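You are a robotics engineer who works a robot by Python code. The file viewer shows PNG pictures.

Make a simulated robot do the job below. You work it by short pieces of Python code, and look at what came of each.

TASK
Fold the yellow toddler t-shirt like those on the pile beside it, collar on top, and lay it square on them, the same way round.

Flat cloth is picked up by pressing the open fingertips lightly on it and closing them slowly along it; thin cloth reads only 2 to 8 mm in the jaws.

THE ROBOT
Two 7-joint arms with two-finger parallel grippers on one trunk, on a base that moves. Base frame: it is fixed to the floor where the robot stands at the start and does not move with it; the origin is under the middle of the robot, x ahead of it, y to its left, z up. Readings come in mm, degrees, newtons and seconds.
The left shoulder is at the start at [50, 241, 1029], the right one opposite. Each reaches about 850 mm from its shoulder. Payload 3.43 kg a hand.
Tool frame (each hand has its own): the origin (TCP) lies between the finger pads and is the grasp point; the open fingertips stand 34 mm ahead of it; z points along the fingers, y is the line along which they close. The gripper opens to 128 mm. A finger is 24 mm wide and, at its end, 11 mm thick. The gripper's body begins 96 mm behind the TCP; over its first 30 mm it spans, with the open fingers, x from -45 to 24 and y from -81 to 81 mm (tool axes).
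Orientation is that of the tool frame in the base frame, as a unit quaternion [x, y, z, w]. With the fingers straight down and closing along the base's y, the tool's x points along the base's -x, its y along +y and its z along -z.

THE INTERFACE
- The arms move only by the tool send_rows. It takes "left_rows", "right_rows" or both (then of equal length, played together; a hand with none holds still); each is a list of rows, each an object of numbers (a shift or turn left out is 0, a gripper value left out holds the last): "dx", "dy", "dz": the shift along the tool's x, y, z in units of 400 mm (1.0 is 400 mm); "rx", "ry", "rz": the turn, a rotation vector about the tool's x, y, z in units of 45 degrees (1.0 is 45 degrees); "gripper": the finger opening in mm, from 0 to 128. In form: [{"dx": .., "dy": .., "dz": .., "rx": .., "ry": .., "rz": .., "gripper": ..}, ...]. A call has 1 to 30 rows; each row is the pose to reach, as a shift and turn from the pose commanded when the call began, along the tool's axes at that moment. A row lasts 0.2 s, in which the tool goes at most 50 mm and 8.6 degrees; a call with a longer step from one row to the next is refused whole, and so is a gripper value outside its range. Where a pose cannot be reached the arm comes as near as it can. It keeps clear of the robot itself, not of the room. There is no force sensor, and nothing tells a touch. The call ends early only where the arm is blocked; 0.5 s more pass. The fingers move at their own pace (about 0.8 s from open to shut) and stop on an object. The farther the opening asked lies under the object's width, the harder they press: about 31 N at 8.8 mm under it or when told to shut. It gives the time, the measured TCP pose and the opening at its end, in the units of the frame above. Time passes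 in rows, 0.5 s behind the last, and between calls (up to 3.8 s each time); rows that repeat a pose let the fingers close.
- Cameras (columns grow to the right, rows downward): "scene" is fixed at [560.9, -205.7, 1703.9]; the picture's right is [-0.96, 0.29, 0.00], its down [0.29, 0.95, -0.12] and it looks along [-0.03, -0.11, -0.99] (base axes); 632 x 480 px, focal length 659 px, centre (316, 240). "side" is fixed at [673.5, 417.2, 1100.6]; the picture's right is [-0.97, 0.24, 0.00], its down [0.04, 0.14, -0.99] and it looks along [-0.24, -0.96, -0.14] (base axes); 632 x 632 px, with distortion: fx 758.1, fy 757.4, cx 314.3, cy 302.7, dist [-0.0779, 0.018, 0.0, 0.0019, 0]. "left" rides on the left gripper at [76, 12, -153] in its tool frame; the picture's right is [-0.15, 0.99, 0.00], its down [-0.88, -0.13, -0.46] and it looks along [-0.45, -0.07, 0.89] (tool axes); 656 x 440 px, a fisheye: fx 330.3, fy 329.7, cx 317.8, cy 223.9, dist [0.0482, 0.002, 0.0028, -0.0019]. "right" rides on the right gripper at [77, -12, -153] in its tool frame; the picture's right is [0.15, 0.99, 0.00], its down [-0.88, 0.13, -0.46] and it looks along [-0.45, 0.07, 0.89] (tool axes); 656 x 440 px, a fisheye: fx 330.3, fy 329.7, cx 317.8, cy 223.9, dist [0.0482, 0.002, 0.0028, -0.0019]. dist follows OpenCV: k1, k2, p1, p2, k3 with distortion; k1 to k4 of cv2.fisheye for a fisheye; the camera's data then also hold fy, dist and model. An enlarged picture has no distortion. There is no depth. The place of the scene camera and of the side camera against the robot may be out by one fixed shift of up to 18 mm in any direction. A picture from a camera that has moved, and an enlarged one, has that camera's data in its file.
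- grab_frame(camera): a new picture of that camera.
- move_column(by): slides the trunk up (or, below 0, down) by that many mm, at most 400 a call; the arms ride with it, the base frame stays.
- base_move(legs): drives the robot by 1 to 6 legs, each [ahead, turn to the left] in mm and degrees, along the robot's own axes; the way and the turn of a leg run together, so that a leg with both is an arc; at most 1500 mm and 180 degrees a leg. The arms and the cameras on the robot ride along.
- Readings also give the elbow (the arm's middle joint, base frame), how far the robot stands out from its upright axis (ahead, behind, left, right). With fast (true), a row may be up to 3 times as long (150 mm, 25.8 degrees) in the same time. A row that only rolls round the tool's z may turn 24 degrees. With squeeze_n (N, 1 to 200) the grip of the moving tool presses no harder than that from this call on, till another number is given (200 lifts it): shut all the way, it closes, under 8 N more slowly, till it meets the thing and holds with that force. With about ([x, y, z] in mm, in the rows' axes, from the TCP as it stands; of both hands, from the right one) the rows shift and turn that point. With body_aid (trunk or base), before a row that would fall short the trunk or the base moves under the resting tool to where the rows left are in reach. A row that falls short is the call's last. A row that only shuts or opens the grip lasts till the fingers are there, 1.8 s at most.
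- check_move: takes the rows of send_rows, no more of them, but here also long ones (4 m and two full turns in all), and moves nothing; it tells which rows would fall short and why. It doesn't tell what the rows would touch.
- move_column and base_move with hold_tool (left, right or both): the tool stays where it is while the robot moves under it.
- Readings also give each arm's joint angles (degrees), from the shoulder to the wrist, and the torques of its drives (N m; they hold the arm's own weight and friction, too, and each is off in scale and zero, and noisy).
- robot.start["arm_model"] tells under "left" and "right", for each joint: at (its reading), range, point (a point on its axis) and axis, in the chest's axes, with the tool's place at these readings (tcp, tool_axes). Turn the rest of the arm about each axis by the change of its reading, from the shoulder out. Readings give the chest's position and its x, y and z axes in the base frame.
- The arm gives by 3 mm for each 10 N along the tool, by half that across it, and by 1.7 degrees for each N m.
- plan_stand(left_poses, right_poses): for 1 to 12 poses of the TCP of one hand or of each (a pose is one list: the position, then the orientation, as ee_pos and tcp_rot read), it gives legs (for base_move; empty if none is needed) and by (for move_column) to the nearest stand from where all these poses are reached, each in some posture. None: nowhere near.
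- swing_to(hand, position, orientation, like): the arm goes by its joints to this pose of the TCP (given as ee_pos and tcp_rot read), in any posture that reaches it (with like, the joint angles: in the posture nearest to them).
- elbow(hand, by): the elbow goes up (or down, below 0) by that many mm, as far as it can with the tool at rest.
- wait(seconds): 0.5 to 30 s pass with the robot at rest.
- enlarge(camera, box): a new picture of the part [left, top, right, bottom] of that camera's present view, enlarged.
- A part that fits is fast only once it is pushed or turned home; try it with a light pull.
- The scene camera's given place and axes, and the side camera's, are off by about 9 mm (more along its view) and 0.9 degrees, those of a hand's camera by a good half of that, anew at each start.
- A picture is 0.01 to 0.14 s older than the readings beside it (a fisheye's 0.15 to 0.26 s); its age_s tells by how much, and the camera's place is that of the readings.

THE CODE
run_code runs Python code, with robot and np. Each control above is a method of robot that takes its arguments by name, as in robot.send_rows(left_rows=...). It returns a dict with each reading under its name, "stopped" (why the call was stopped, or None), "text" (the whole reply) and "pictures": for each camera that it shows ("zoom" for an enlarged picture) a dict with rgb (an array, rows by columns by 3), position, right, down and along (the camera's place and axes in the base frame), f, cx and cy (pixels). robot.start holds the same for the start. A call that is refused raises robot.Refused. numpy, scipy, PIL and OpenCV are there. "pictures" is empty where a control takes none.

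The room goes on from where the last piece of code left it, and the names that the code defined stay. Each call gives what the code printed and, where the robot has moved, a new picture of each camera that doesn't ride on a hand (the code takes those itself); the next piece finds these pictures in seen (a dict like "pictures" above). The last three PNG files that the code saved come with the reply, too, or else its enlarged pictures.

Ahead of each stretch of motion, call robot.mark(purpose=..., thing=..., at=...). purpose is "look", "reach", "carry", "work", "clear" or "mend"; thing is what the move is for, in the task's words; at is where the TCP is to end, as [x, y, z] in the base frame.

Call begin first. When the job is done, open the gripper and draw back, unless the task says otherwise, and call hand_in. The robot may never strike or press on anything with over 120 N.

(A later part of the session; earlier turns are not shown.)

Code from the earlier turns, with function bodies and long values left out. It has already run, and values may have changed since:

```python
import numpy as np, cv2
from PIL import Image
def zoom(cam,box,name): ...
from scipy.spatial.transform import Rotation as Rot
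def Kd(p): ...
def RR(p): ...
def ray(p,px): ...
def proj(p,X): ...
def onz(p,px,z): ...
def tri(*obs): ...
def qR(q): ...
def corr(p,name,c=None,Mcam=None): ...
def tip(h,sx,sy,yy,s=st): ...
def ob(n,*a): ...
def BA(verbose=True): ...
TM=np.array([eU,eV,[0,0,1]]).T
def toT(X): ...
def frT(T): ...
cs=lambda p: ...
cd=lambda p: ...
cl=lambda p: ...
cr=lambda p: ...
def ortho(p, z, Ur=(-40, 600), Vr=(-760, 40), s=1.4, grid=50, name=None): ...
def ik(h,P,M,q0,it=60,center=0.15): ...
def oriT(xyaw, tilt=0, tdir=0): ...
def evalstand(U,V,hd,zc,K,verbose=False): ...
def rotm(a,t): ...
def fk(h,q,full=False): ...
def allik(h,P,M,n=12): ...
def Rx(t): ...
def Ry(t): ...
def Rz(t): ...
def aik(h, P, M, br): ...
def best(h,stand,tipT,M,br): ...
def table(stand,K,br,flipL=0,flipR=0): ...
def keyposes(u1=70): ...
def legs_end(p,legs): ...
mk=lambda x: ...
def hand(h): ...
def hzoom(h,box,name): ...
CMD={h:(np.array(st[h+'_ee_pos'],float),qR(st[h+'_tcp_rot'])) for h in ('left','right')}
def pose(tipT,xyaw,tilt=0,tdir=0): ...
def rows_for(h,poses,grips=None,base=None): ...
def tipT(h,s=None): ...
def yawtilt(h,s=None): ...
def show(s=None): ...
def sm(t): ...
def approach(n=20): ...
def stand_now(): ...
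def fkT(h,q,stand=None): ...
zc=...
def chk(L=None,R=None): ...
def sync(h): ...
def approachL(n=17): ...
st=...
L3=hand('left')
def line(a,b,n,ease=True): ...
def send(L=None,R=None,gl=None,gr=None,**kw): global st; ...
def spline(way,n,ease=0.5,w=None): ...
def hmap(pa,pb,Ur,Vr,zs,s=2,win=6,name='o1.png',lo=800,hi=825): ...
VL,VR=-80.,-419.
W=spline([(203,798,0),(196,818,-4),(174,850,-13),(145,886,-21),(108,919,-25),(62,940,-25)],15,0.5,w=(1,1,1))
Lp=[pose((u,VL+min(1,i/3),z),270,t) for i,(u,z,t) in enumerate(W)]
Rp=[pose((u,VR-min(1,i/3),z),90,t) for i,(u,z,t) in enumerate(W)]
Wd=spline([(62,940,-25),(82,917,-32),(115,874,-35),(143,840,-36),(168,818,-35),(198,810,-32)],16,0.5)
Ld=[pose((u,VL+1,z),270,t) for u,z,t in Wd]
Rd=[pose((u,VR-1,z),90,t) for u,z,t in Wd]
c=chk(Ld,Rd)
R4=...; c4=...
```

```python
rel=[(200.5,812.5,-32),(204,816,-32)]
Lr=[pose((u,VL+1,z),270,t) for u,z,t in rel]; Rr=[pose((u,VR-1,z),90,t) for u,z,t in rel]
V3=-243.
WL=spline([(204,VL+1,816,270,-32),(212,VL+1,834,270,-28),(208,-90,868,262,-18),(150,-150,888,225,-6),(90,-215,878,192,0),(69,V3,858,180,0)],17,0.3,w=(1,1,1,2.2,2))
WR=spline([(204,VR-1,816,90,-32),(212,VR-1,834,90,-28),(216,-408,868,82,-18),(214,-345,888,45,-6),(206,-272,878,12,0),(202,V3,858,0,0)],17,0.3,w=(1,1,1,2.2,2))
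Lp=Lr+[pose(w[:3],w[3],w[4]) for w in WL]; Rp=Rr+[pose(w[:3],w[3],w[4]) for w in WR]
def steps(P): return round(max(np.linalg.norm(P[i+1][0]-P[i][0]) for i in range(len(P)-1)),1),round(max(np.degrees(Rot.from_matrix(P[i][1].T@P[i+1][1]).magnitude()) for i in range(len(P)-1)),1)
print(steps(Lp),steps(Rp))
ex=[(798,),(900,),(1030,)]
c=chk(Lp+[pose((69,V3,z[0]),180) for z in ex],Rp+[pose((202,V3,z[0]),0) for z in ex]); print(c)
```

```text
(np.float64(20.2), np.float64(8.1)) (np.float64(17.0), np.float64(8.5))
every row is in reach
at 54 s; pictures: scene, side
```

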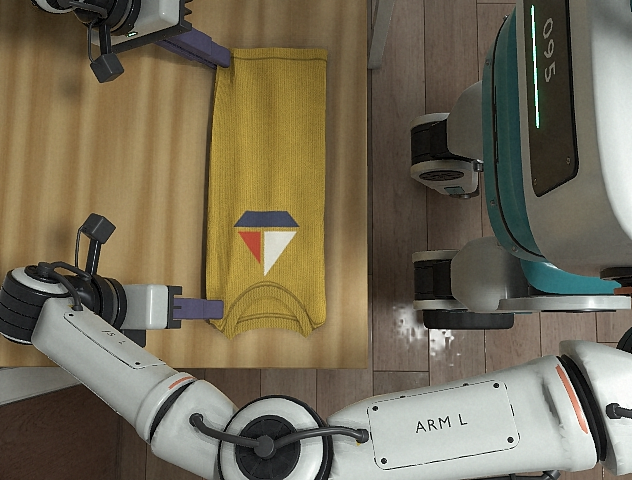

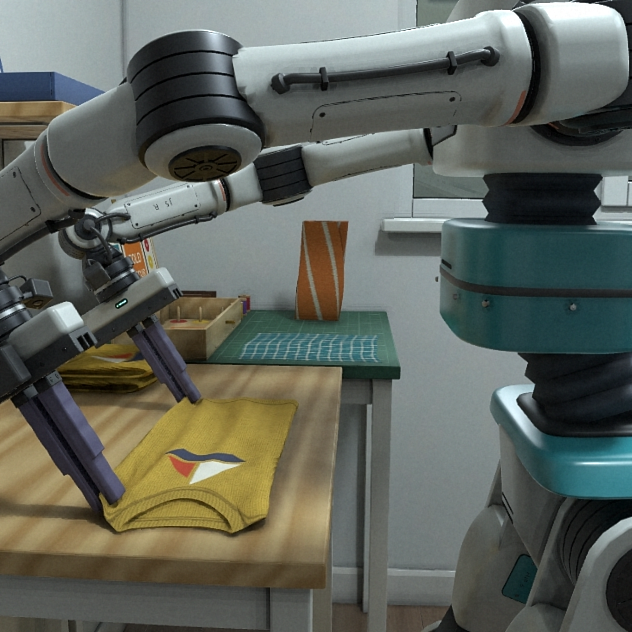

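```python
WL=spline([(204,VL+1,816,270,-32),(212,VL+1,834,270,-28),(204,-90,868,262,-18),(132,-148,888,225,-6),(78,-215,878,192,0),(69,V3,858,180,0)],19,0.3,w=(1,1,1,2.2,2))
WR=spline([(204,VR-1,816,90,-32),(212,VR-1,834,90,-28),(218,-408,868,82,-18),(218,-345,888,45,-6),(210,-272,878,12,0),(203,V3,858,0,0)],19,0.3,w=(1,1,1,2.2,2))
Lp=Lr+[pose(w[:3],w[3],w[4]) for w in WL]; Rp=Rr+[pose(w[:3],w[3],w[4]) for w in WR]
print(steps(Lp),steps(Rp),min(np.linalg.norm(a[0]-b[0]) for a,b in zip(Lp,Rp)))
c=chk(Lp,Rp); print(c)
if c.startswith('every'):
    g=[15,26,26,26,26,26,32,38,44,50,58]+[58]*10
    robot.mark(purpose='reach',thing='middle fold line of the yellow t-shirt',at=Lp[-1][0].round(0).tolist())
    send(Lp,Rp,g,g); show()
    c4=zoom('side',[80,370,320,570],'z1.png')
    L4=hand('left');R4=hand('right')
    i1=ortho(cl(L4),810,Ur=(20,260),Vr=(-470,-20),s=2.2,grid=20)
    i2=ortho(cr(R4),810,Ur=(20,260),Vr=(-470,-20),s=2.2,grid=20)
    Image.fromarray(np.vstack([i1,i2])).save('o1.png')
```

```text
(np.float64(18.7), np.float64(6.9)) (np.float64(14.9), np.float64(7.6)) 134.0
every row is in reach
t 58.9 stopped None chest [-257.9 -269.6 1193.7]
left tip [  68.6 -242.6  859. ] yaw/leanU/leanV [-179.9   -0.2    0.3] w 58.2 q [96.8, 15.7, -108.9, 115.6, -91.3, 72.1, -81.6] tq [15.15, 0.14, 4.67, -0.1, 0.05, 0.11, -0.07] el [  91.2   40.5 1223. ]
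right tip [ 202.9 -242.7  858.5] yaw/leanU/leanV [ 0.2  0.1 -0.2] w 58.6 q [87.9, 6.3, -99.2, 80.2, -90.8, 80.5, 74.6] tq [13.52, 0.21, 6.74, 0.18, -0.09, -0.06, 0.1] el [ 104.3 -521.4 1179. ]
at 59 s; pictures: scene, side, z1.png, o1.png
```

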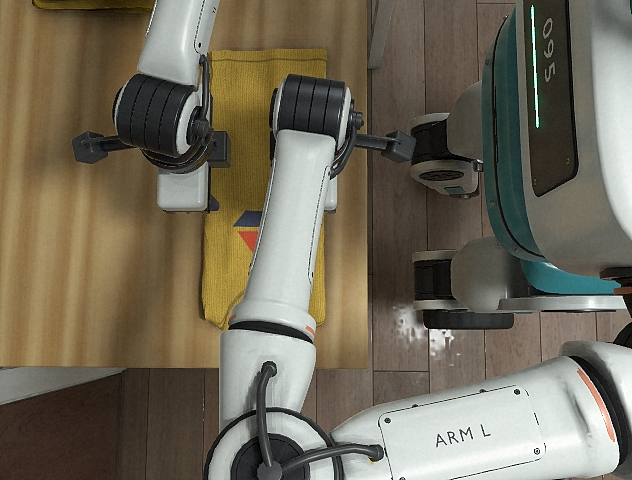

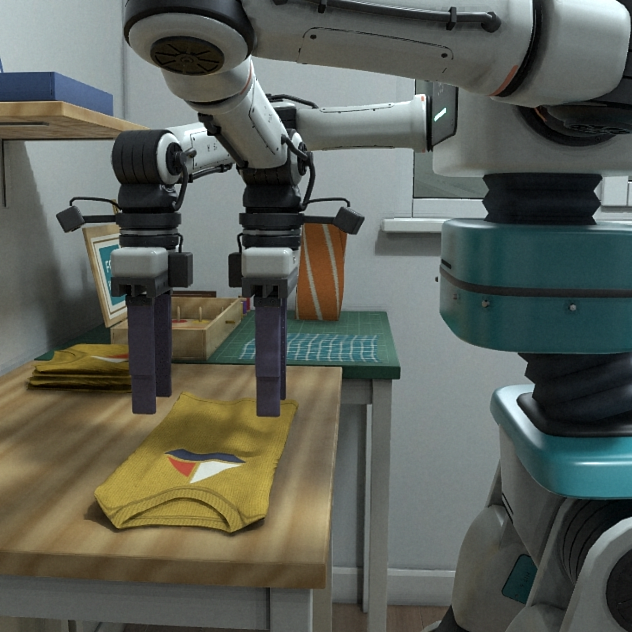

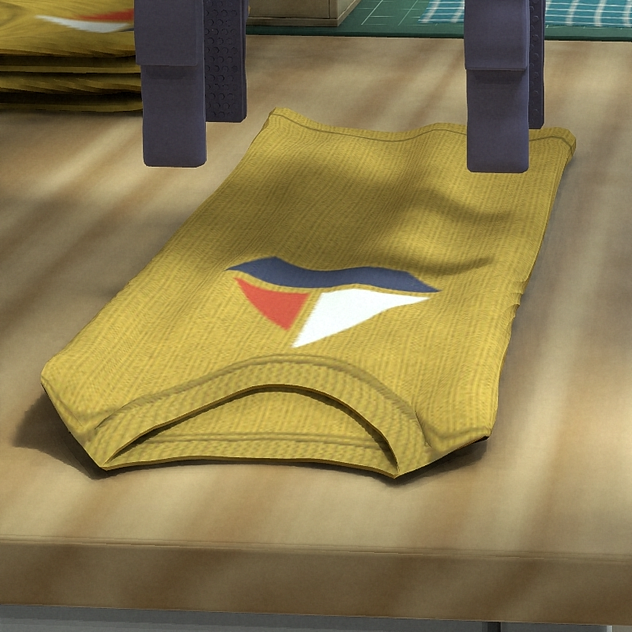

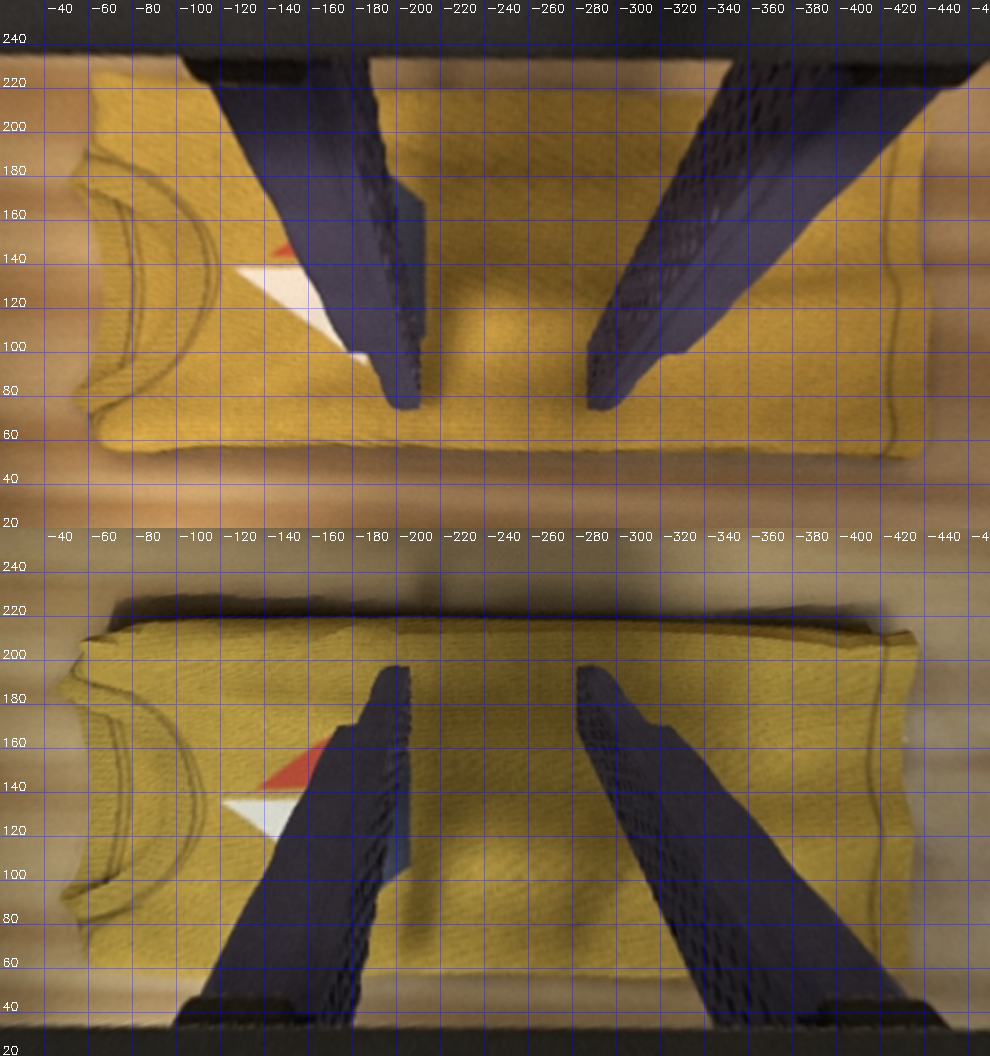

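```python
UL,UR=72.,203.
robot.mark(purpose='reach',thing='middle fold line of the yellow t-shirt',at=pose((UL,V3,800),180)[0].round(0).tolist())
send([pose(p,180) for p in line((69,V3,858),(UL,V3,800),7)],[pose(p,0) for p in line((203,V3,858),(UR,V3,800),7)]); show()
robot.mark(purpose='work',thing='pinch the middle fold line of the yellow t-shirt',at=pose((UL,V3+10,800),180)[0].round(0).tolist())
g=[round(58-3.6*(i+1),1) for i in range(15)]+[0,0]
vs=[V3+min(10.5,0.7*(i+1)) for i in range(len(g))]
send([pose((UL,v,800),180) for v in vs],[pose((UR,v,800),0) for v in vs],g,g); show()
c4=zoom('side',[80,370,320,570],'z1.png')
c5=hzoom('right',[220,110,420,270],'z2.png')
c6=hzoom('left',[210,110,410,270],'z3.png')
```

```text
!! left off by 4.2 None
!! right off by 4.1 None
t 60.6 stopped None chest [-259.  -269.6 1193.1]
left tip [  71.1 -242.2  804.1] yaw/leanU/leanV [-179.8   -0.1    0.3] w 58.2 q [91.6, 13.8, -114.6, 111.9, -97.8, 67.3, -81.1] tq [12.62, 0.41, 3.03, 0.14, -0.2, -0.17, -0.06] el [  95.2   31.3 1193. ]
right tip [ 202.7 -242.8  804.1] yaw/leanU/leanV [ 0.2  0.2 -0.1] w 58.2 q [82.7, 5.1, -102.4, 77.0, -94.6, 75.7, 73.7] tq [10.24, -1.22, 4.17, -0.11, -0.17, -0.41, 0.12] el [ 102.5 -515.7 1149. ]
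!! left off by 4.8 None
!! right off by 4.3 None
t 76.9 stopped None chest [-258.9 -270.  1192.8]
left tip [  71.7 -233.9  804.6] yaw/leanU/leanV [-179.9    0.2   -0.4] w 8.6 q [91.8, 16.0, -114.9, 113.6, -98.7, 66.6, -81.5] tq [12.02, 0.47, 2.35, 0.18, -0.02, 0.28, 0.01] el [  92.5   43.  1194. ]
right tip [ 203.3 -233.2  804.2] yaw/leanU/leanV [ 0.2  0.2 -0.1] w 7.4 q [82.5, 3.4, -102.2, 75.2, -94.4, 76.0, 73.5] tq [10.64, -1.13, 4.37, 0.34, -0.02, -0.52, 0.05] el [ 101.7 -506.5 1148. ]
at 77 s; pictures: scene, side, z1.png, z2.png, z3.png
```

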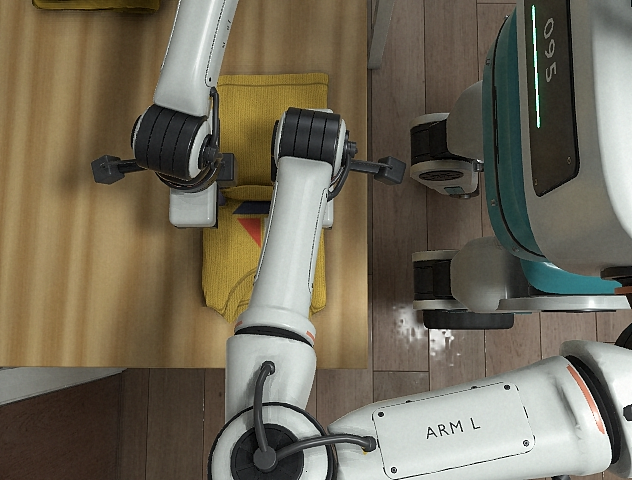

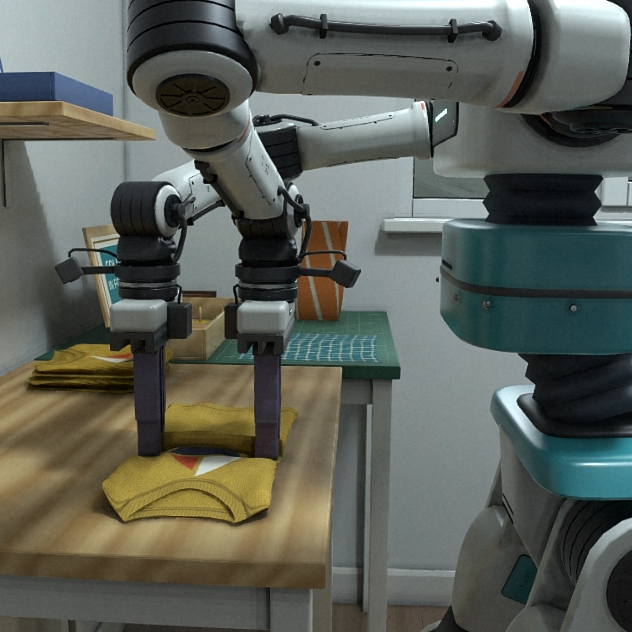

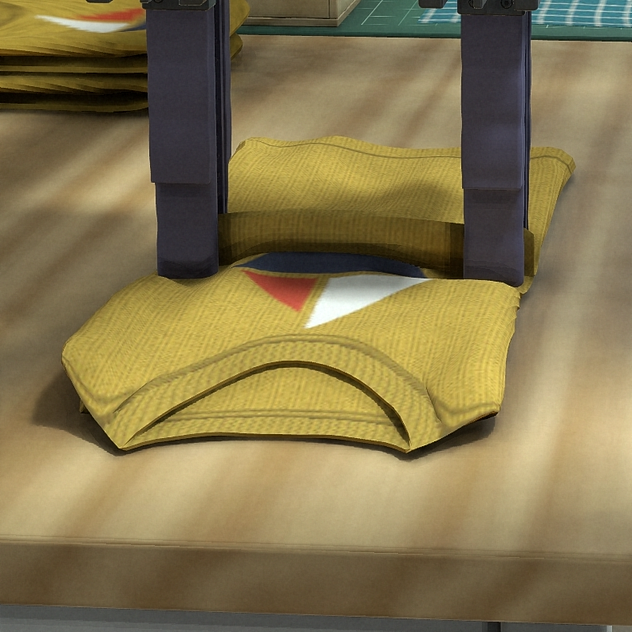

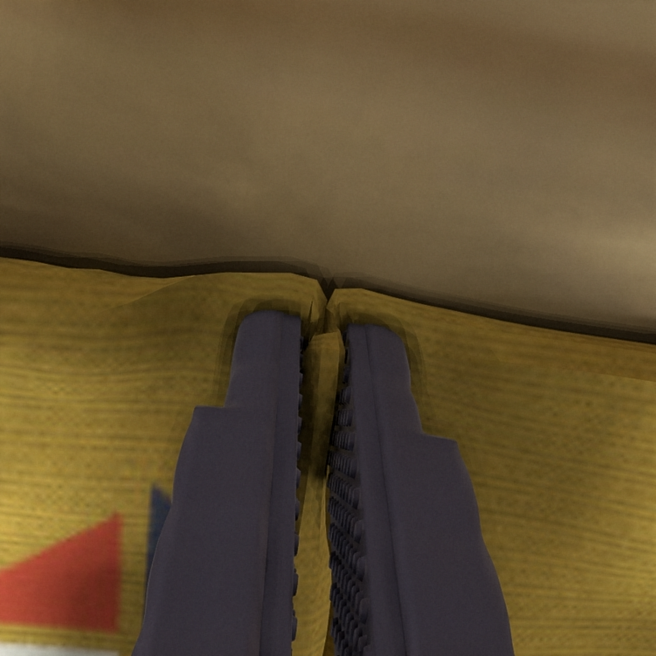

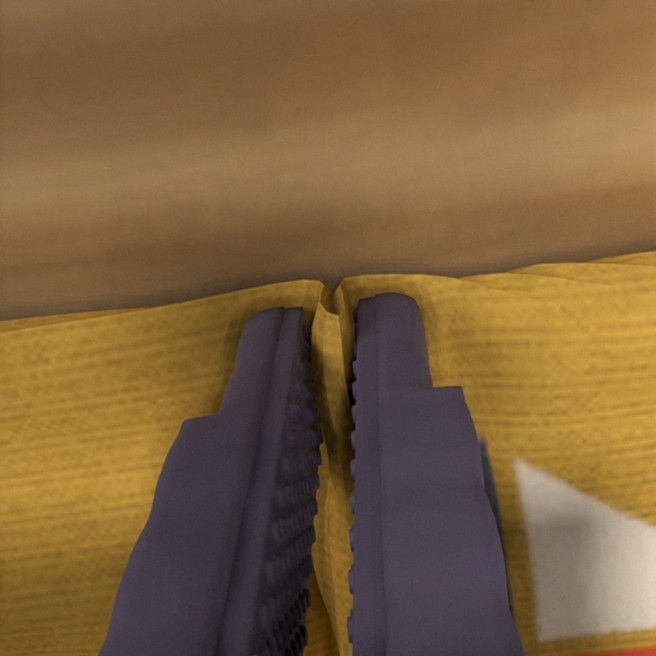

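```python
V3b=V3+10.5
zs=[800+(1035-800)*(0.4*t+0.6*sm(t)) for t in np.arange(1,15)/14]
Lp=[pose((UL-min(1,i/3),V3b,z),180) for i,z in enumerate(zs)]; Rp=[pose((UR+min(1,i/3),V3b,z),0) for i,z in enumerate(zs)]
c=chk(Lp,Rp); print(c)
if c.startswith('every'):
    robot.mark(purpose='work',thing='fold the yellow t-shirt in half by lifting its middle',at=Lp[-1][0].round(0).tolist())
    send(Lp,Rp); show()
    c4=zoom('side',[90,220,350,480],'z1.png')
    c5=hzoom('right',[200,20,440,260],'z2.png')
    c6=hzoom('left',[190,20,430,260],'z3.png')
```

```text
every row is in reach
t 80.1 stopped None chest [-258.  -269.8 1193.4]
left tip [  70.4 -232.2 1036.3] yaw/leanU/leanV [-179.9    0.     0. ] w 7.4 q [114.6, 21.2, -92.5, 114.2, -66.4, 86.6, -88.7] tq [13.26, 1.38, 4.41, -1.47, 0.04, 0.0, -0.01] el [  58.5   67.9 1316. ]
right tip [ 203.3 -232.5 1035.8] yaw/leanU/leanV [ 0.2 -0.1  0.1] w 7.4 q [103.2, 4.3, -87.1, 75.4, -78.0, 96.9, 72.5] tq [14.22, 0.72, 6.59, -1.62, -0.04, 0.09, 0.01] el [  96.9 -511.2 1265. ]
at 81 s; pictures: scene, side, z1.png, z2.png, z3.png
```

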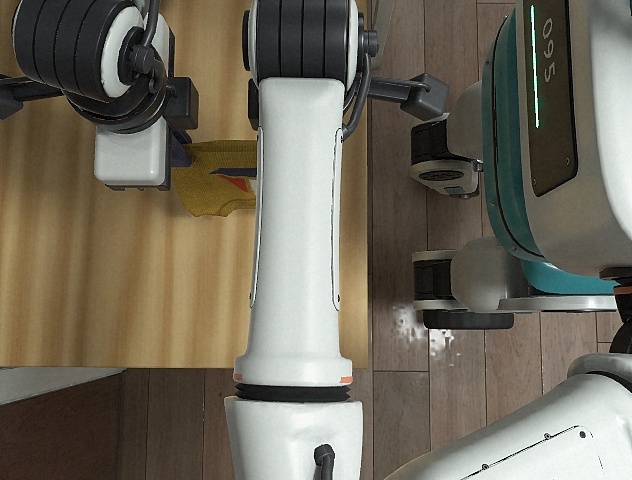

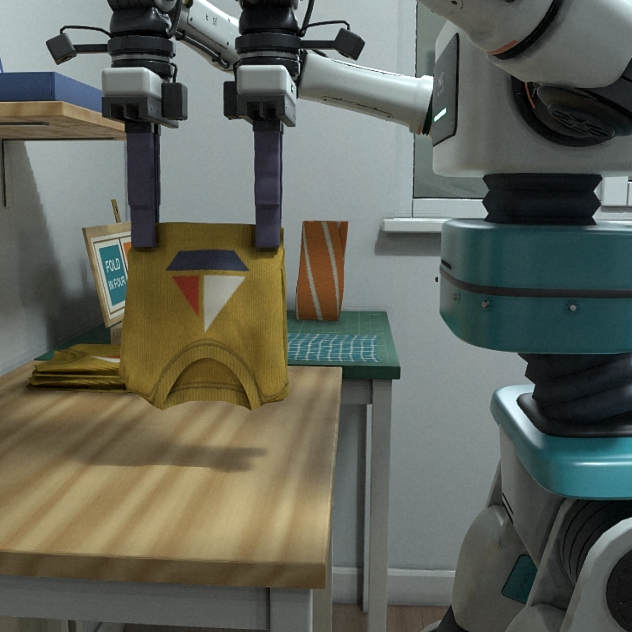

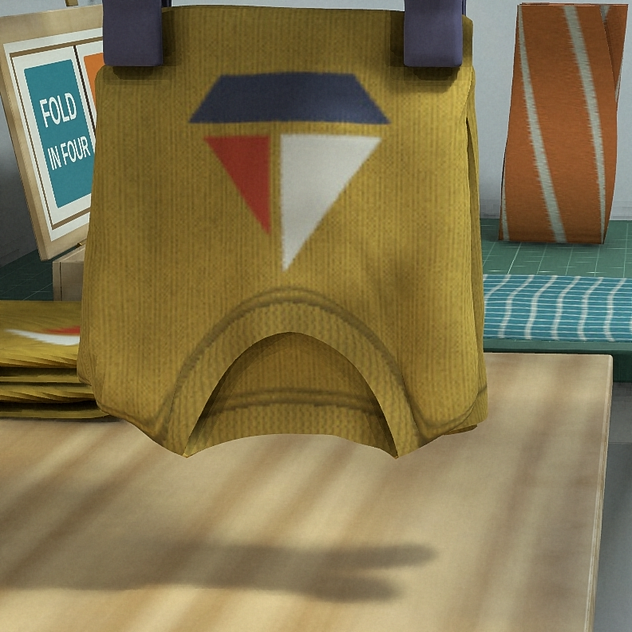

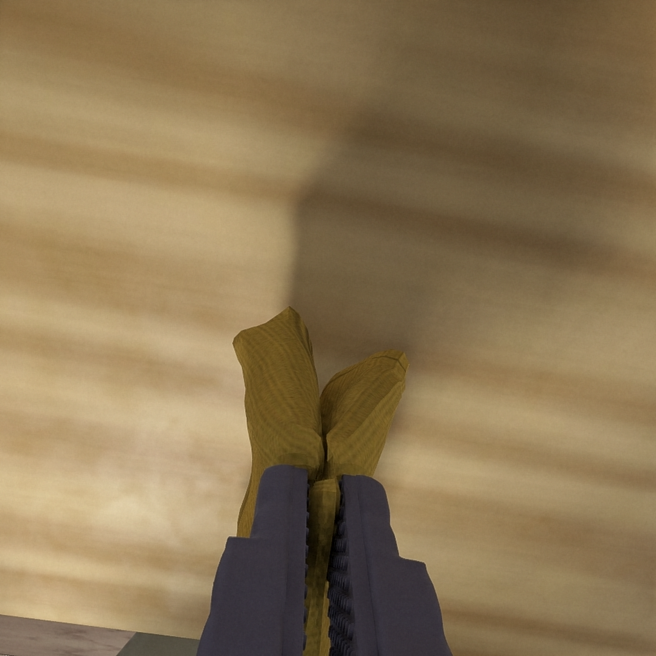

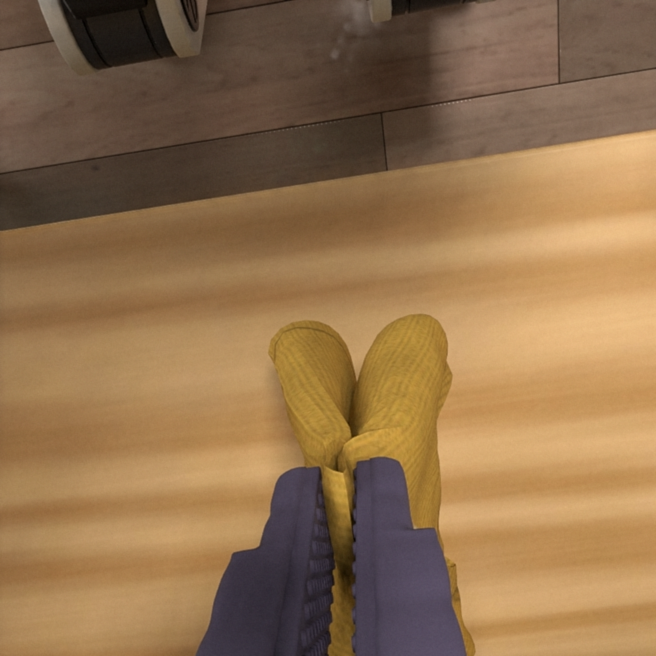

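```python
HS=66.5
def pair(u,v,z,phi,th,hs=None):
    hs=HS if hs is None else hs
    d=np.array([np.cos(np.radians(phi)),np.sin(np.radians(phi)),0]); c=np.array([u,v,z])
    return (c-hs*d,phi+180,th,phi+90),(c+hs*d,phi,th,phi+90)
SN=stand_now()
for turn in (-26,-30,-34,-38):
    c0=Rz(np.radians(turn))[:2,:2]@(np.array([137.5,V3b])-SN[:2])+SN[:2]
    way=[(c0[0],c0[1],1035,turn,0),(200,-515,1035,-62,25),(330,-565,1030,-85,55),(475,-578,1020,-90,70),(450,-578,975,-90,70),(370,-578,895,-90,66),(298,-578,852,-90,58),(250,-578,880,-90,52)]
    out=[]
    for hi,h in enumerate(('left','right')):
        o=[]
        for w in way:
            p=pair(*w)[hi]; m,q=best(h,(SN[0],SN[1],SN[2]+turn,SN[3]),p[0],oriT(*p[1:]),1); o.append(int(m))
        out.append(o)
    print(turn,c0,out)
# shelf from the side camera
for n,px in [('near corner top',(156,178)),('near corner bottom',(156,212)),('far corner bottom',(383,274)),('bracket1 tip',(125,236)),('bracket2 tip',(290,274)),('bracket2 wall',(12,274))]:
    o,d=ray(cd(zc),px); oT=toT(o); dT=d@TM; print(n,[ (oT+dT*(U-oT[0])/dT[0]).round(0).tolist() for U in ((330,360,390) if 'wall' not in n else (555,570,590))])
```

```text
-26 [ 113.8 -409.7] [[29, 20, 18, 14, 16, 16, 15, 17], [26, 48, 43, 25, 15, 9, 9, 15]]
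-30 [ 103.1 -435.3] [[29, 23, 21, 17, 19, 19, 20, 19], [26, 48, 46, 30, 20, 10, 10, 17]]
-34 [  90.7 -460. ] [[29, 27, 24, 20, 21, 20, 23, 21], [26, 42, 47, 21, 27, 13, 12, 19]]
-38 [  76.6 -483.9] [[29, 27, 22, 22, 21, 19, 21, 22], [26, 35, 41, -99, 17, 17, 15, 21]]
Traceback (most recent call last):
  File "code41", line 20, in <module>
    o,d=ray(cd(zc),px); oT=toT(o); dT=d@TM; print(n,[ (oT+dT*(U-oT[0])/dT[0]).round(0).tolist() for U in ((330,360,390) if 'wall' not in n else (555,570,590))])
            ~~^^^^
  File "code9", line 9, in <lambda>
    cs=lambda p:corr(p,'scene'); cd=lambda p:corr(p,'side'); cl=lambda p:corr(p,'left'); cr=lambda p:corr(p,'right')
                                             ~~~~^^^^^^^^^^
  File "code7", line 6, in corr
    q=dict(p); M=RR(p)
TypeError: 'int' object is not iterable
at 81 s; pictures: none, as the robot has not moved
```

```python
zsh=zoom('side',[0,30,260,290],'t.png')
for n,px in [('near corner top',(156,178)),('near corner bottom',(156,212)),('far corner bottom',(383,274)),('bracket1 tip',(125,236)),('bracket2 tip',(290,274)),('bracket2 wall',(12,274))]:
    o,d=ray(cd(zsh),px); oT=toT(o); dT=d@TM; print(n,[ (oT+dT*(U-oT[0])/dT[0]).round(0).tolist() for U in ((330,360,390) if 'wall' not in n else (555,570,590))])
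robot.mark(purpose='carry',thing='folded yellow t-shirt to the pile',at=pose((298,-512,852),90,58)[0].round(0).tolist())
before={h:(np.array(st[h+'_ee_pos']),qR(st[h+'_tcp_rot'])) for h in CMD}; b0=np.array(st['robot x, y, heading'])
st=robot.base_move(legs=[[0,-32]]); show()
b1_=np.array(st['robot x, y, heading']); print(b0,b1_)
Rb=Rz(np.radians(b1_[2]-b0[2]))
for h in CMD:
    P,M=CMD[h]; CMD[h]=(Rb@(P-np.r_[b0[:2],0])+np.r_[b1_[:2],0],Rb@M); print(h,CMD[h][0]-st[h+'_ee_pos'])
```

```text
near corner top [[330.0, -332.0, 1200.0], [360.0, -408.0, 1209.0], [390.0, -484.0, 1219.0]]
near corner bottom [[330.0, -330.0, 1184.0], [360.0, -406.0, 1191.0], [390.0, -482.0, 1199.0]]
far corner bottom [[330.0, -756.0, 1183.0], [360.0, -868.0, 1190.0], [390.0, -981.0, 1198.0]]
bracket1 tip [[330.0, -290.0, 1168.0], [360.0, -363.0, 1175.0], [390.0, -436.0, 1181.0]]
bracket2 tip [[330.0, -539.0, 1168.0], [360.0, -633.0, 1174.0], [390.0, -727.0, 1181.0]]
bracket2 wall [[555.0, -643.0, 1175.0], [570.0, -675.0, 1177.0], [590.0, -716.0, 1180.0]]
t 83.7 stopped None chest [-257.5 -269.3 1193.3]
left tip [  40.9 -410.8 1035.6] yaw/leanU/leanV [147.9  -0.   -0.1] w 7.4 q [114.5, 21.2, -92.5, 114.3, -66.5, 86.6, -89.0] tq [13.76, 1.18, 4.72, -1.46, -0.01, -0.03, -0.06] el [ 189.8 -149.7 1315. ]
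right tip [ 154.4 -480.5 1034.7] yaw/leanU/leanV [-32.1  -0.1   0. ] w 7.4 q [103.1, 4.2, -87.2, 75.2, -78.1, 96.9, 72.9] tq [14.21, 0.76, 6.19, -1.57, -0.1, 0.1, 0.12] el [ -82.5 -660.8 1265. ]
[ 208.  -314.7  -16.9] [ 210.6 -310.5  -48.6]
left [ 3.4  3.9 -0.6]
right [2.9 3.9 0.3]
at 84 s; pictures: scene, side, t.png
```

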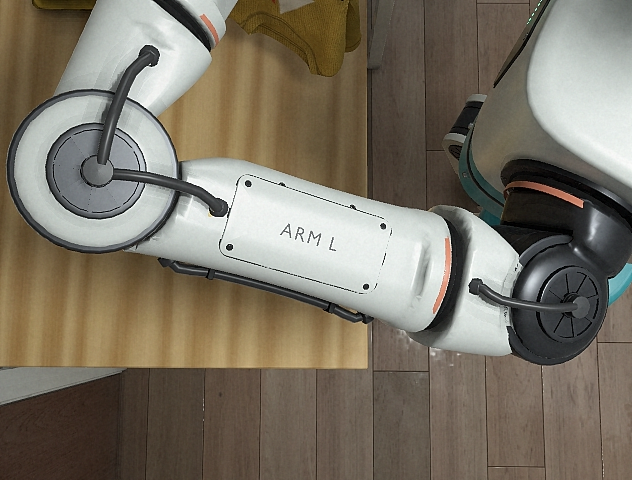

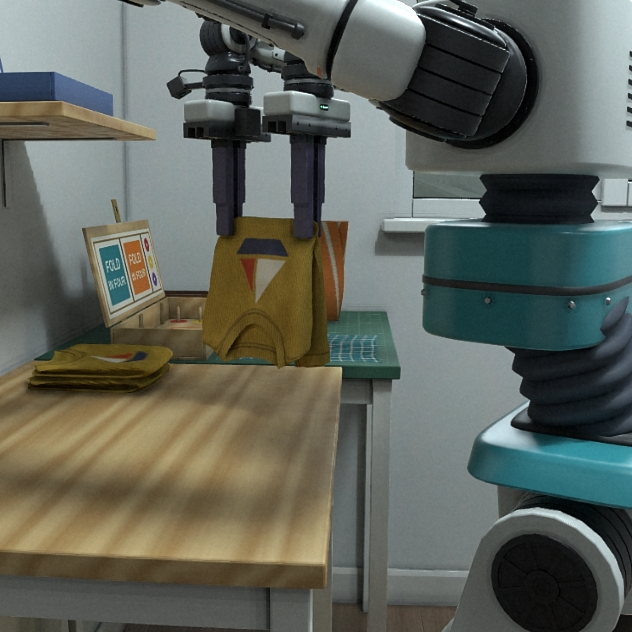

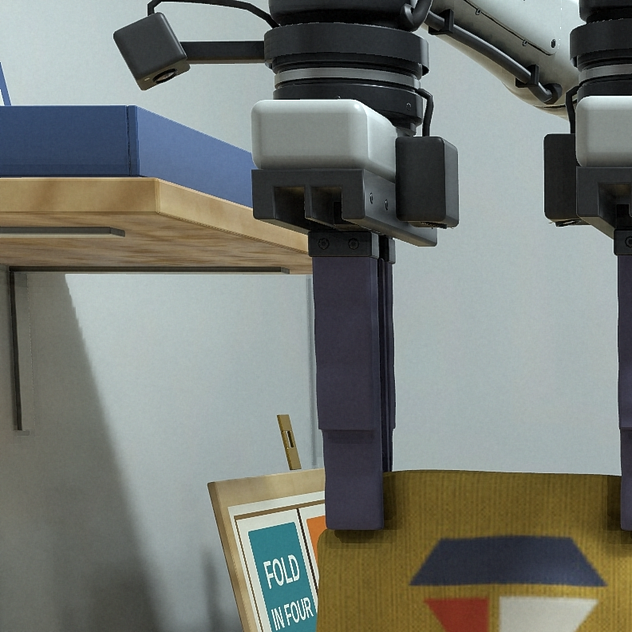

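```python
sync('left');sync('right')
def hand_pts(P,M):
    pts=[(x,y,z) for x in(-45,24) for y in(-81,81) for z in(-96,-155)]+[(x,y,z) for x in(60,100) for y in(-32,32) for z in(-135,-175)]+[(x,y,z) for x in(-55,55) for y in(-55,55) for z in(-200,-280)]
    return toT(P+np.array(pts,float)@M.T)
def shelf_clear(poses):
    m=1e9
    for P,M in poses:
        T=hand_pts(P,M); d=np.hypot(np.maximum(0,340-T[:,0]),np.maximum(0,1175-T[:,2])); m=min(m,d.min())
    return round(m)
def pairposes(W):
    ps=[pair(*w) for w in W]; return [pose(*p[0]) for p in ps],[pose(*p[1]) for p in ps]
VC=-578.5
W1=spline([(97.6,-445.6,1035,-31.8,0),(190,-515,1035,-60,22),(290,-562,1032,-82,50),(375,-576,1027,-89,65),(470,VC,1020,-90,70)],26,0.55,w=(1,1,1,3,3))
Lp,Rp=pairposes(W1); print(steps(Lp),steps(Rp),'shelf',shelf_clear(Lp),shelf_clear(Rp))
W2=spline([(470,VC,1020,-90,70),(455,VC,990,-90,70),(370,VC,905,-90,66),(325,VC,866,-90,62),(296,VC,850,-90,56),(250,VC,880,-90,52)],4,0.0)
L2_,R2_=pairposes(W2)
print(chk(Lp+L2_,Rp+R2_))
for w in W1[::3]: print(w)
```

```text
(np.float64(21.1), np.float64(6.1)) (np.float64(18.1), np.float64(6.1)) shelf 24 24
every row is in reach
[ 103.1 -450.6 1035.   -33.8    1.2]
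[ 127.5 -471.4 1035.   -41.9    6.7]
[ 161.8 -497.1 1035.   -52.3   14.9]
[ 203.7 -523.  1034.9  -63.6   25.7]
[ 249.9 -547.8 1033.6  -75.1   39.6]
[ 302.4 -565.  1031.5  -83.5   52.7]
[ 361.5 -575.  1027.9  -88.6   63.6]
[ 416.3 -577.6 1024.1  -89.7   68.1]
[ 459.6 -578.5 1020.8  -90.    69.9]
at 85 s; pictures: scene, side
```

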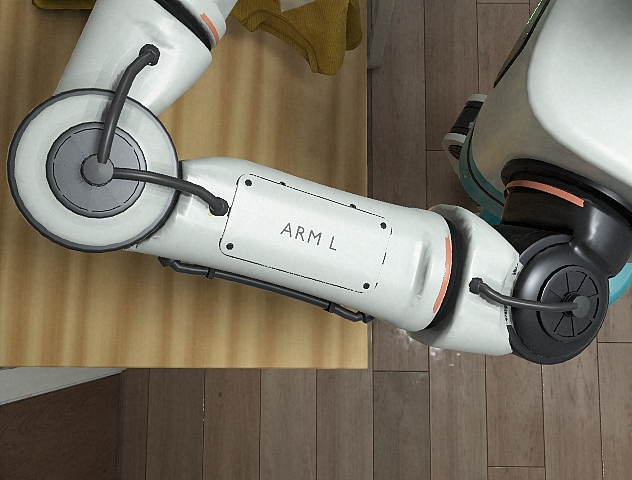

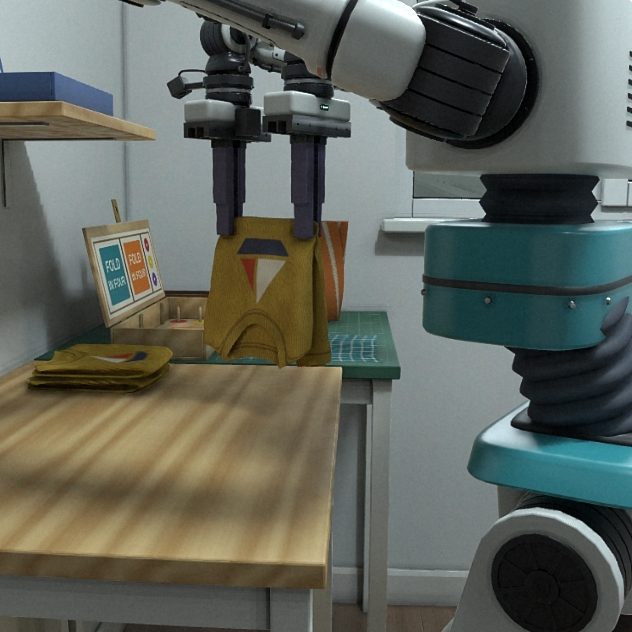

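```python
robot.mark(purpose='carry',thing='folded yellow t-shirt to the pile',at=Lp[-1][0].round(0).tolist())
send(Lp,Rp); show()
c4=zoom('side',[0,150,260,410],'z1.png')
L4=hand('left');R4=hand('right')
Image.fromarray(np.vstack([L4['rgb'],R4['rgb']])).save('h.png')
```

```text
t 90.7 stopped None chest [-257.8 -269.7 1193.1]
left tip [ 469.  -512.8 1019.2] yaw/leanU/leanV [89.8 69.9 -0.1] w 7.0 q [105.3, 0.5, -134.7, 68.1, -130.7, 72.8, -151.7] tq [20.36, 1.54, 2.55, -2.96, -0.98, 0.42, -0.04] el [ 162.6 -256.8 1261. ]
right tip [ 469.8 -645.3 1019.7] yaw/leanU/leanV [-90.1  70.1   0. ] w 7.0 q [80.3, 5.1, -86.8, 44.3, -125.8, 16.6, 119.3] tq [17.09, -0.17, 5.83, 1.34, -0.27, -0.83, 0.08] el [ -82.6 -667.2 1142. ]
at 91 s; pictures: scene, side, z1.png, h.png
```

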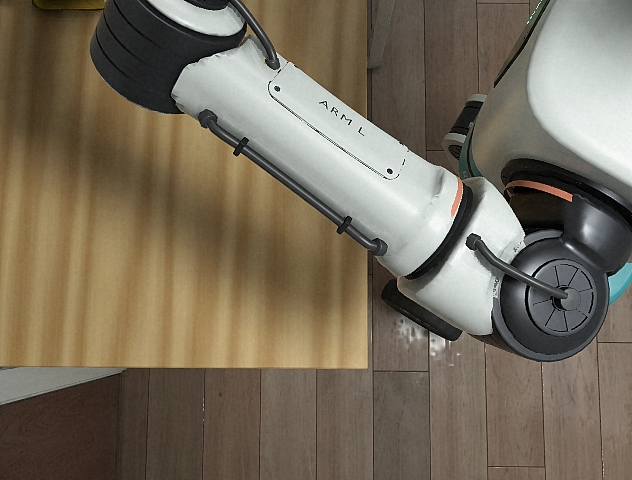

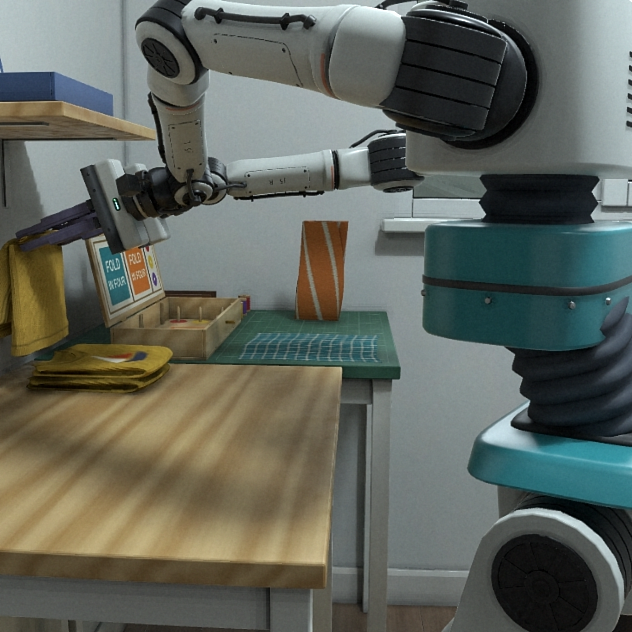

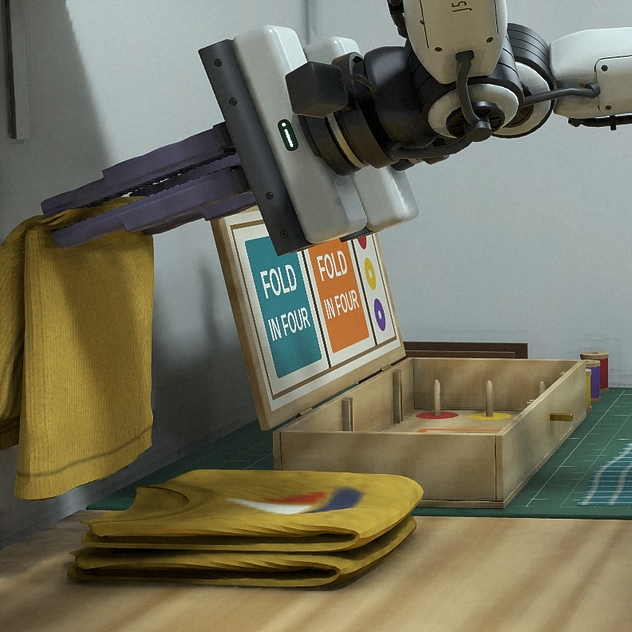

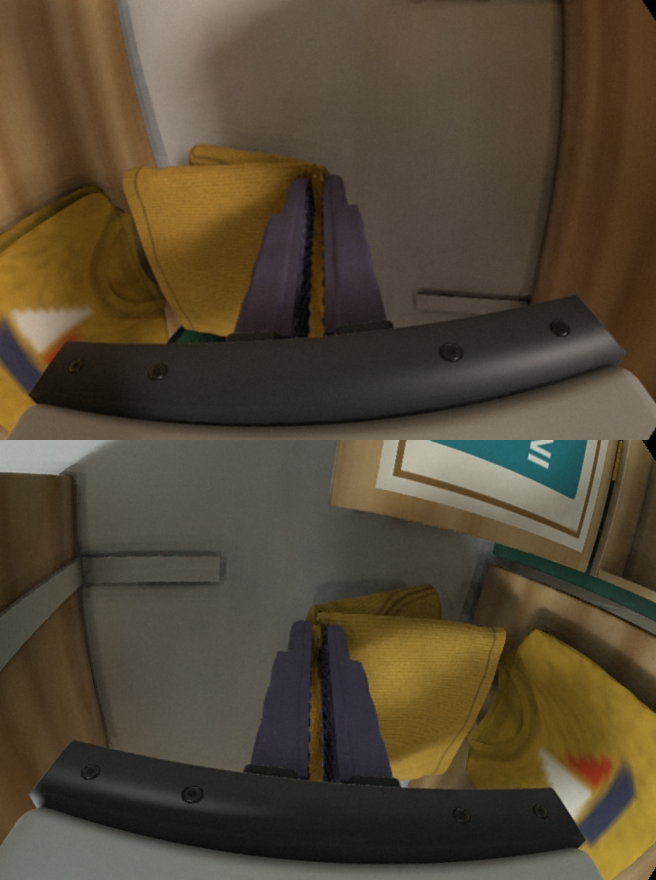

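```python
for n,o in [('hem L',[(cd(c4),(18,498)),(cl(L4),(124,172))]),('hem R',[(cd(c4),(152,446)),(cr(R4),(504,190)),(cl(L4),(168,306))]),('sh R',[(cr(R4),(438,148)),(cl(L4),(200,330))]),('sh L',[(cd(c4),(2,448)),(cl(L4),(190,156))]),
            ('pile sail',[(cd(c4),(226,500)),(cr(R4),(538,310)),(cl(L4),(66,308))]),('pile neck R',[(cd(c4),(136,486)),(cr(R4),(499,220))]),('pile sh R',[(cd(c4),(201,470)),(cr(R4),(537,189))])]:
    X,e=tri(*o); print(n,toT(X),e)
for n,o in [('bracket wall top',[(cr(R4),(80,131)),(cl(L4),(530,303))]),('bracket bottom',[(cr(R4),(220,129)),(cl(L4),(417,299))])]:
    X,e=tri(*o); print(n,toT(X),e)
```

```text
hem L [ 480.7 -489.6  849.7] [11.5, 11.5]
hem R [ 469.2 -645.4  846.9] [11.1, 9.2, 15.4]
sh R [ 487.3 -669.5  885.2] [28.4, 28.4]
sh L [ 506.5 -496.4  886.6] [3.7, 3.7]
pile sail [ 389.4 -572.7  833. ] [5.0, 10.2, 13.9]
pile neck R [ 473.9 -623.5  834.4] [0.3, 0.3]
pile sh R [ 445.4 -667.   837.7] [1.3, 1.3]
bracket wall top [ 564.1 -663.9 1181.6] [0.6, 0.6]
bracket bottom [ 560.3 -665.5 1069.6] [1.5, 1.5]
at 91 s; pictures: none, as the robot has not moved
```

```python
L5=hand('left')
print({a:b for a,b in L5.items() if a not in('rgb','B')})
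print({a:b for a,b in L3.items() if a not in('rgb','B')})
Image.fromarray(np.vstack([L5['rgb'],L3['rgb']])).save('h.png')
c6=hzoom('left',[0,100,360,400],'z3.png')
c5=hzoom('right',[290,100,656,400],'z2.png')
```

```text
{'position': array([ 687.8, -644.3, 1091.7]), 'right': array([ 0.3, -0.2,  0.9]), 'down': array([-0.7, -0.7,  0. ]), 'along': array([ 0.6, -0.7, -0.4]), 'f': 330.3, 'cx': 317.8, 'cy': 223.9, 'fy': 329.7, 'dist': array([ 0.,  0.,  0., -0.]), 'model': 'fisheye', 'age_s': 0.243}
{'position': array([ 658.6, -330.7, 1038.1]), 'right': array([-0.9,  0.4,  0. ]), 'down': array([0.4, 0.8, 0.5]), 'along': array([ 0.2,  0.4, -0.9]), 'f': 330.3, 'cx': 317.8, 'cy': 223.9, 'fy': 329.7, 'dist': array([ 0.,  0.,  0., -0.]), 'model': 'fisheye', 'age_s': 0.247}
at 93 s; pictures: h.png, z3.png, z2.png
```

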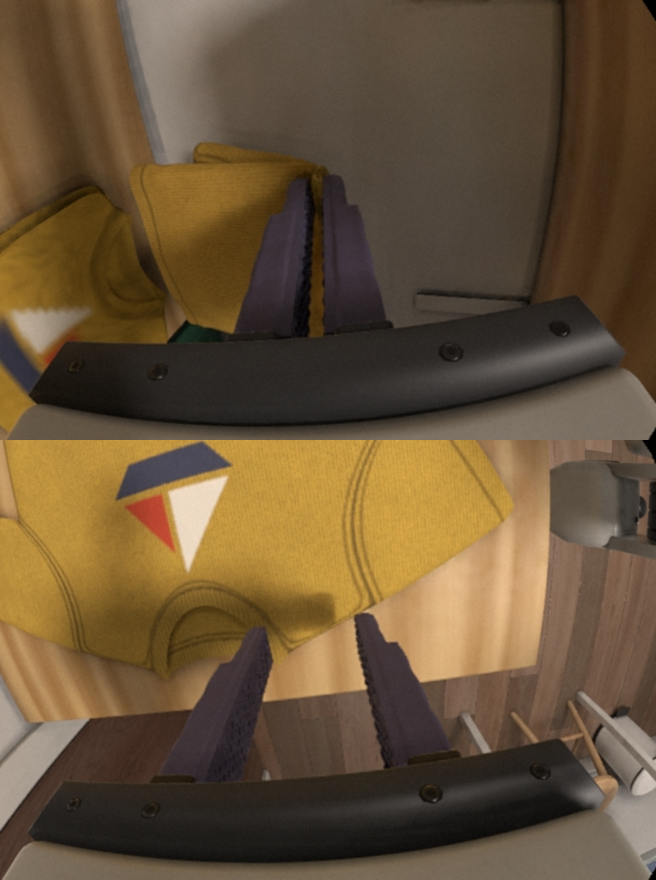

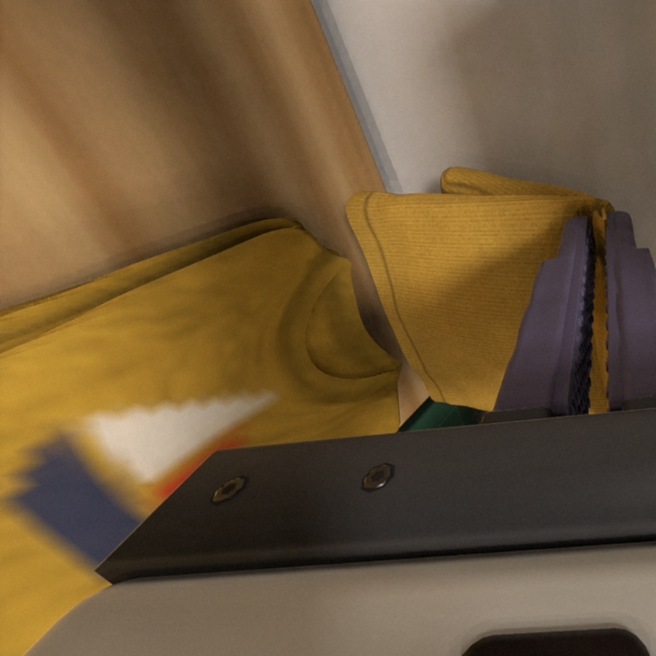

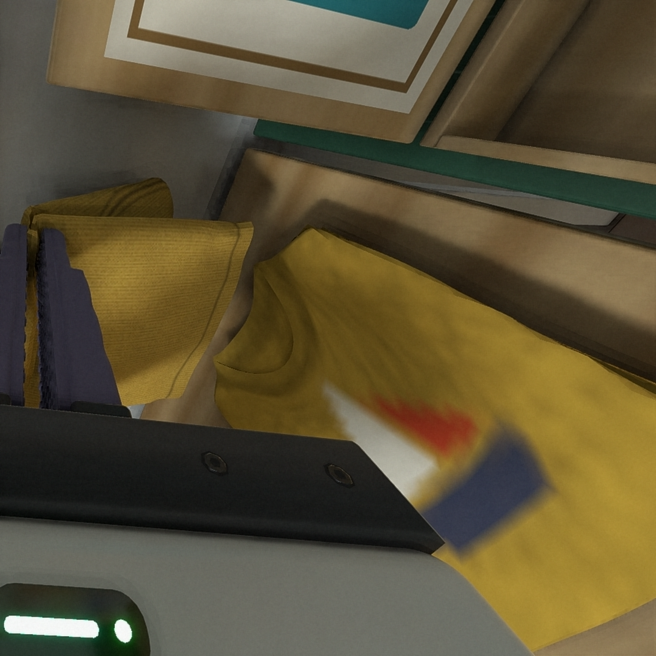

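```python
W2=spline([(470,VC,1020,-90,70),(465,VC,998,-90,70),(438,VC,975,-90,69),(400,VC,945,-90,66),(360,VC,905,-90,62),(327,VC,870,-90,58),(303,VC,852,-90,55)],19,0.6,w=(1,1,1,3,1))
Lp,Rp=pairposes(W2); print(steps(Lp),steps(Rp),'shelf',shelf_clear(Lp),shelf_clear(Rp))
c=chk(Lp,Rp); print(c)
if c.startswith('every'):
    robot.mark(purpose='carry',thing='lay the folded yellow t-shirt on the pile',at=Lp[-1][0].round(0).tolist())
    send(Lp,Rp); show()
    c4=zoom('side',[10,290,200,410],'z1.png')
    L4=hand('left');R4=hand('right')
    Image.fromarray(np.vstack([L4['rgb'],R4['rgb']])).save('h.png')
    d1=zoom('scene',[10,0,190,60],'z2.png')
```

```text
(np.float64(15.8), np.float64(1.2)) (np.float64(15.8), np.float64(1.2)) shelf 29 29
every row is in reach
t 96.8 stopped None chest [-257.7 -269.7 1193.4]
left tip [ 302.7 -512.5  851.3] yaw/leanU/leanV [90.1 55.   0.1] w 7.0 q [91.0, -4.4, -128.4, 79.8, -130.4, 83.9, -137.7] tq [17.2, -0.31, 3.35, -0.85, -0.59, 0.47, 0.02] el [ 153.  -282.9 1186. ]
right tip [ 303.3 -645.4  852.1] yaw/leanU/leanV [-90.1  55.1  -0.1] w 7.0 q [61.1, 28.8, -81.5, 83.1, -149.9, 33.7, 134.4] tq [12.33, 1.23, 6.29, 2.54, -0.32, -0.32, 0.05] el [-197.2 -743.  1060. ]
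at 97 s; pictures: scene, side, z1.png, h.png, z2.png
```

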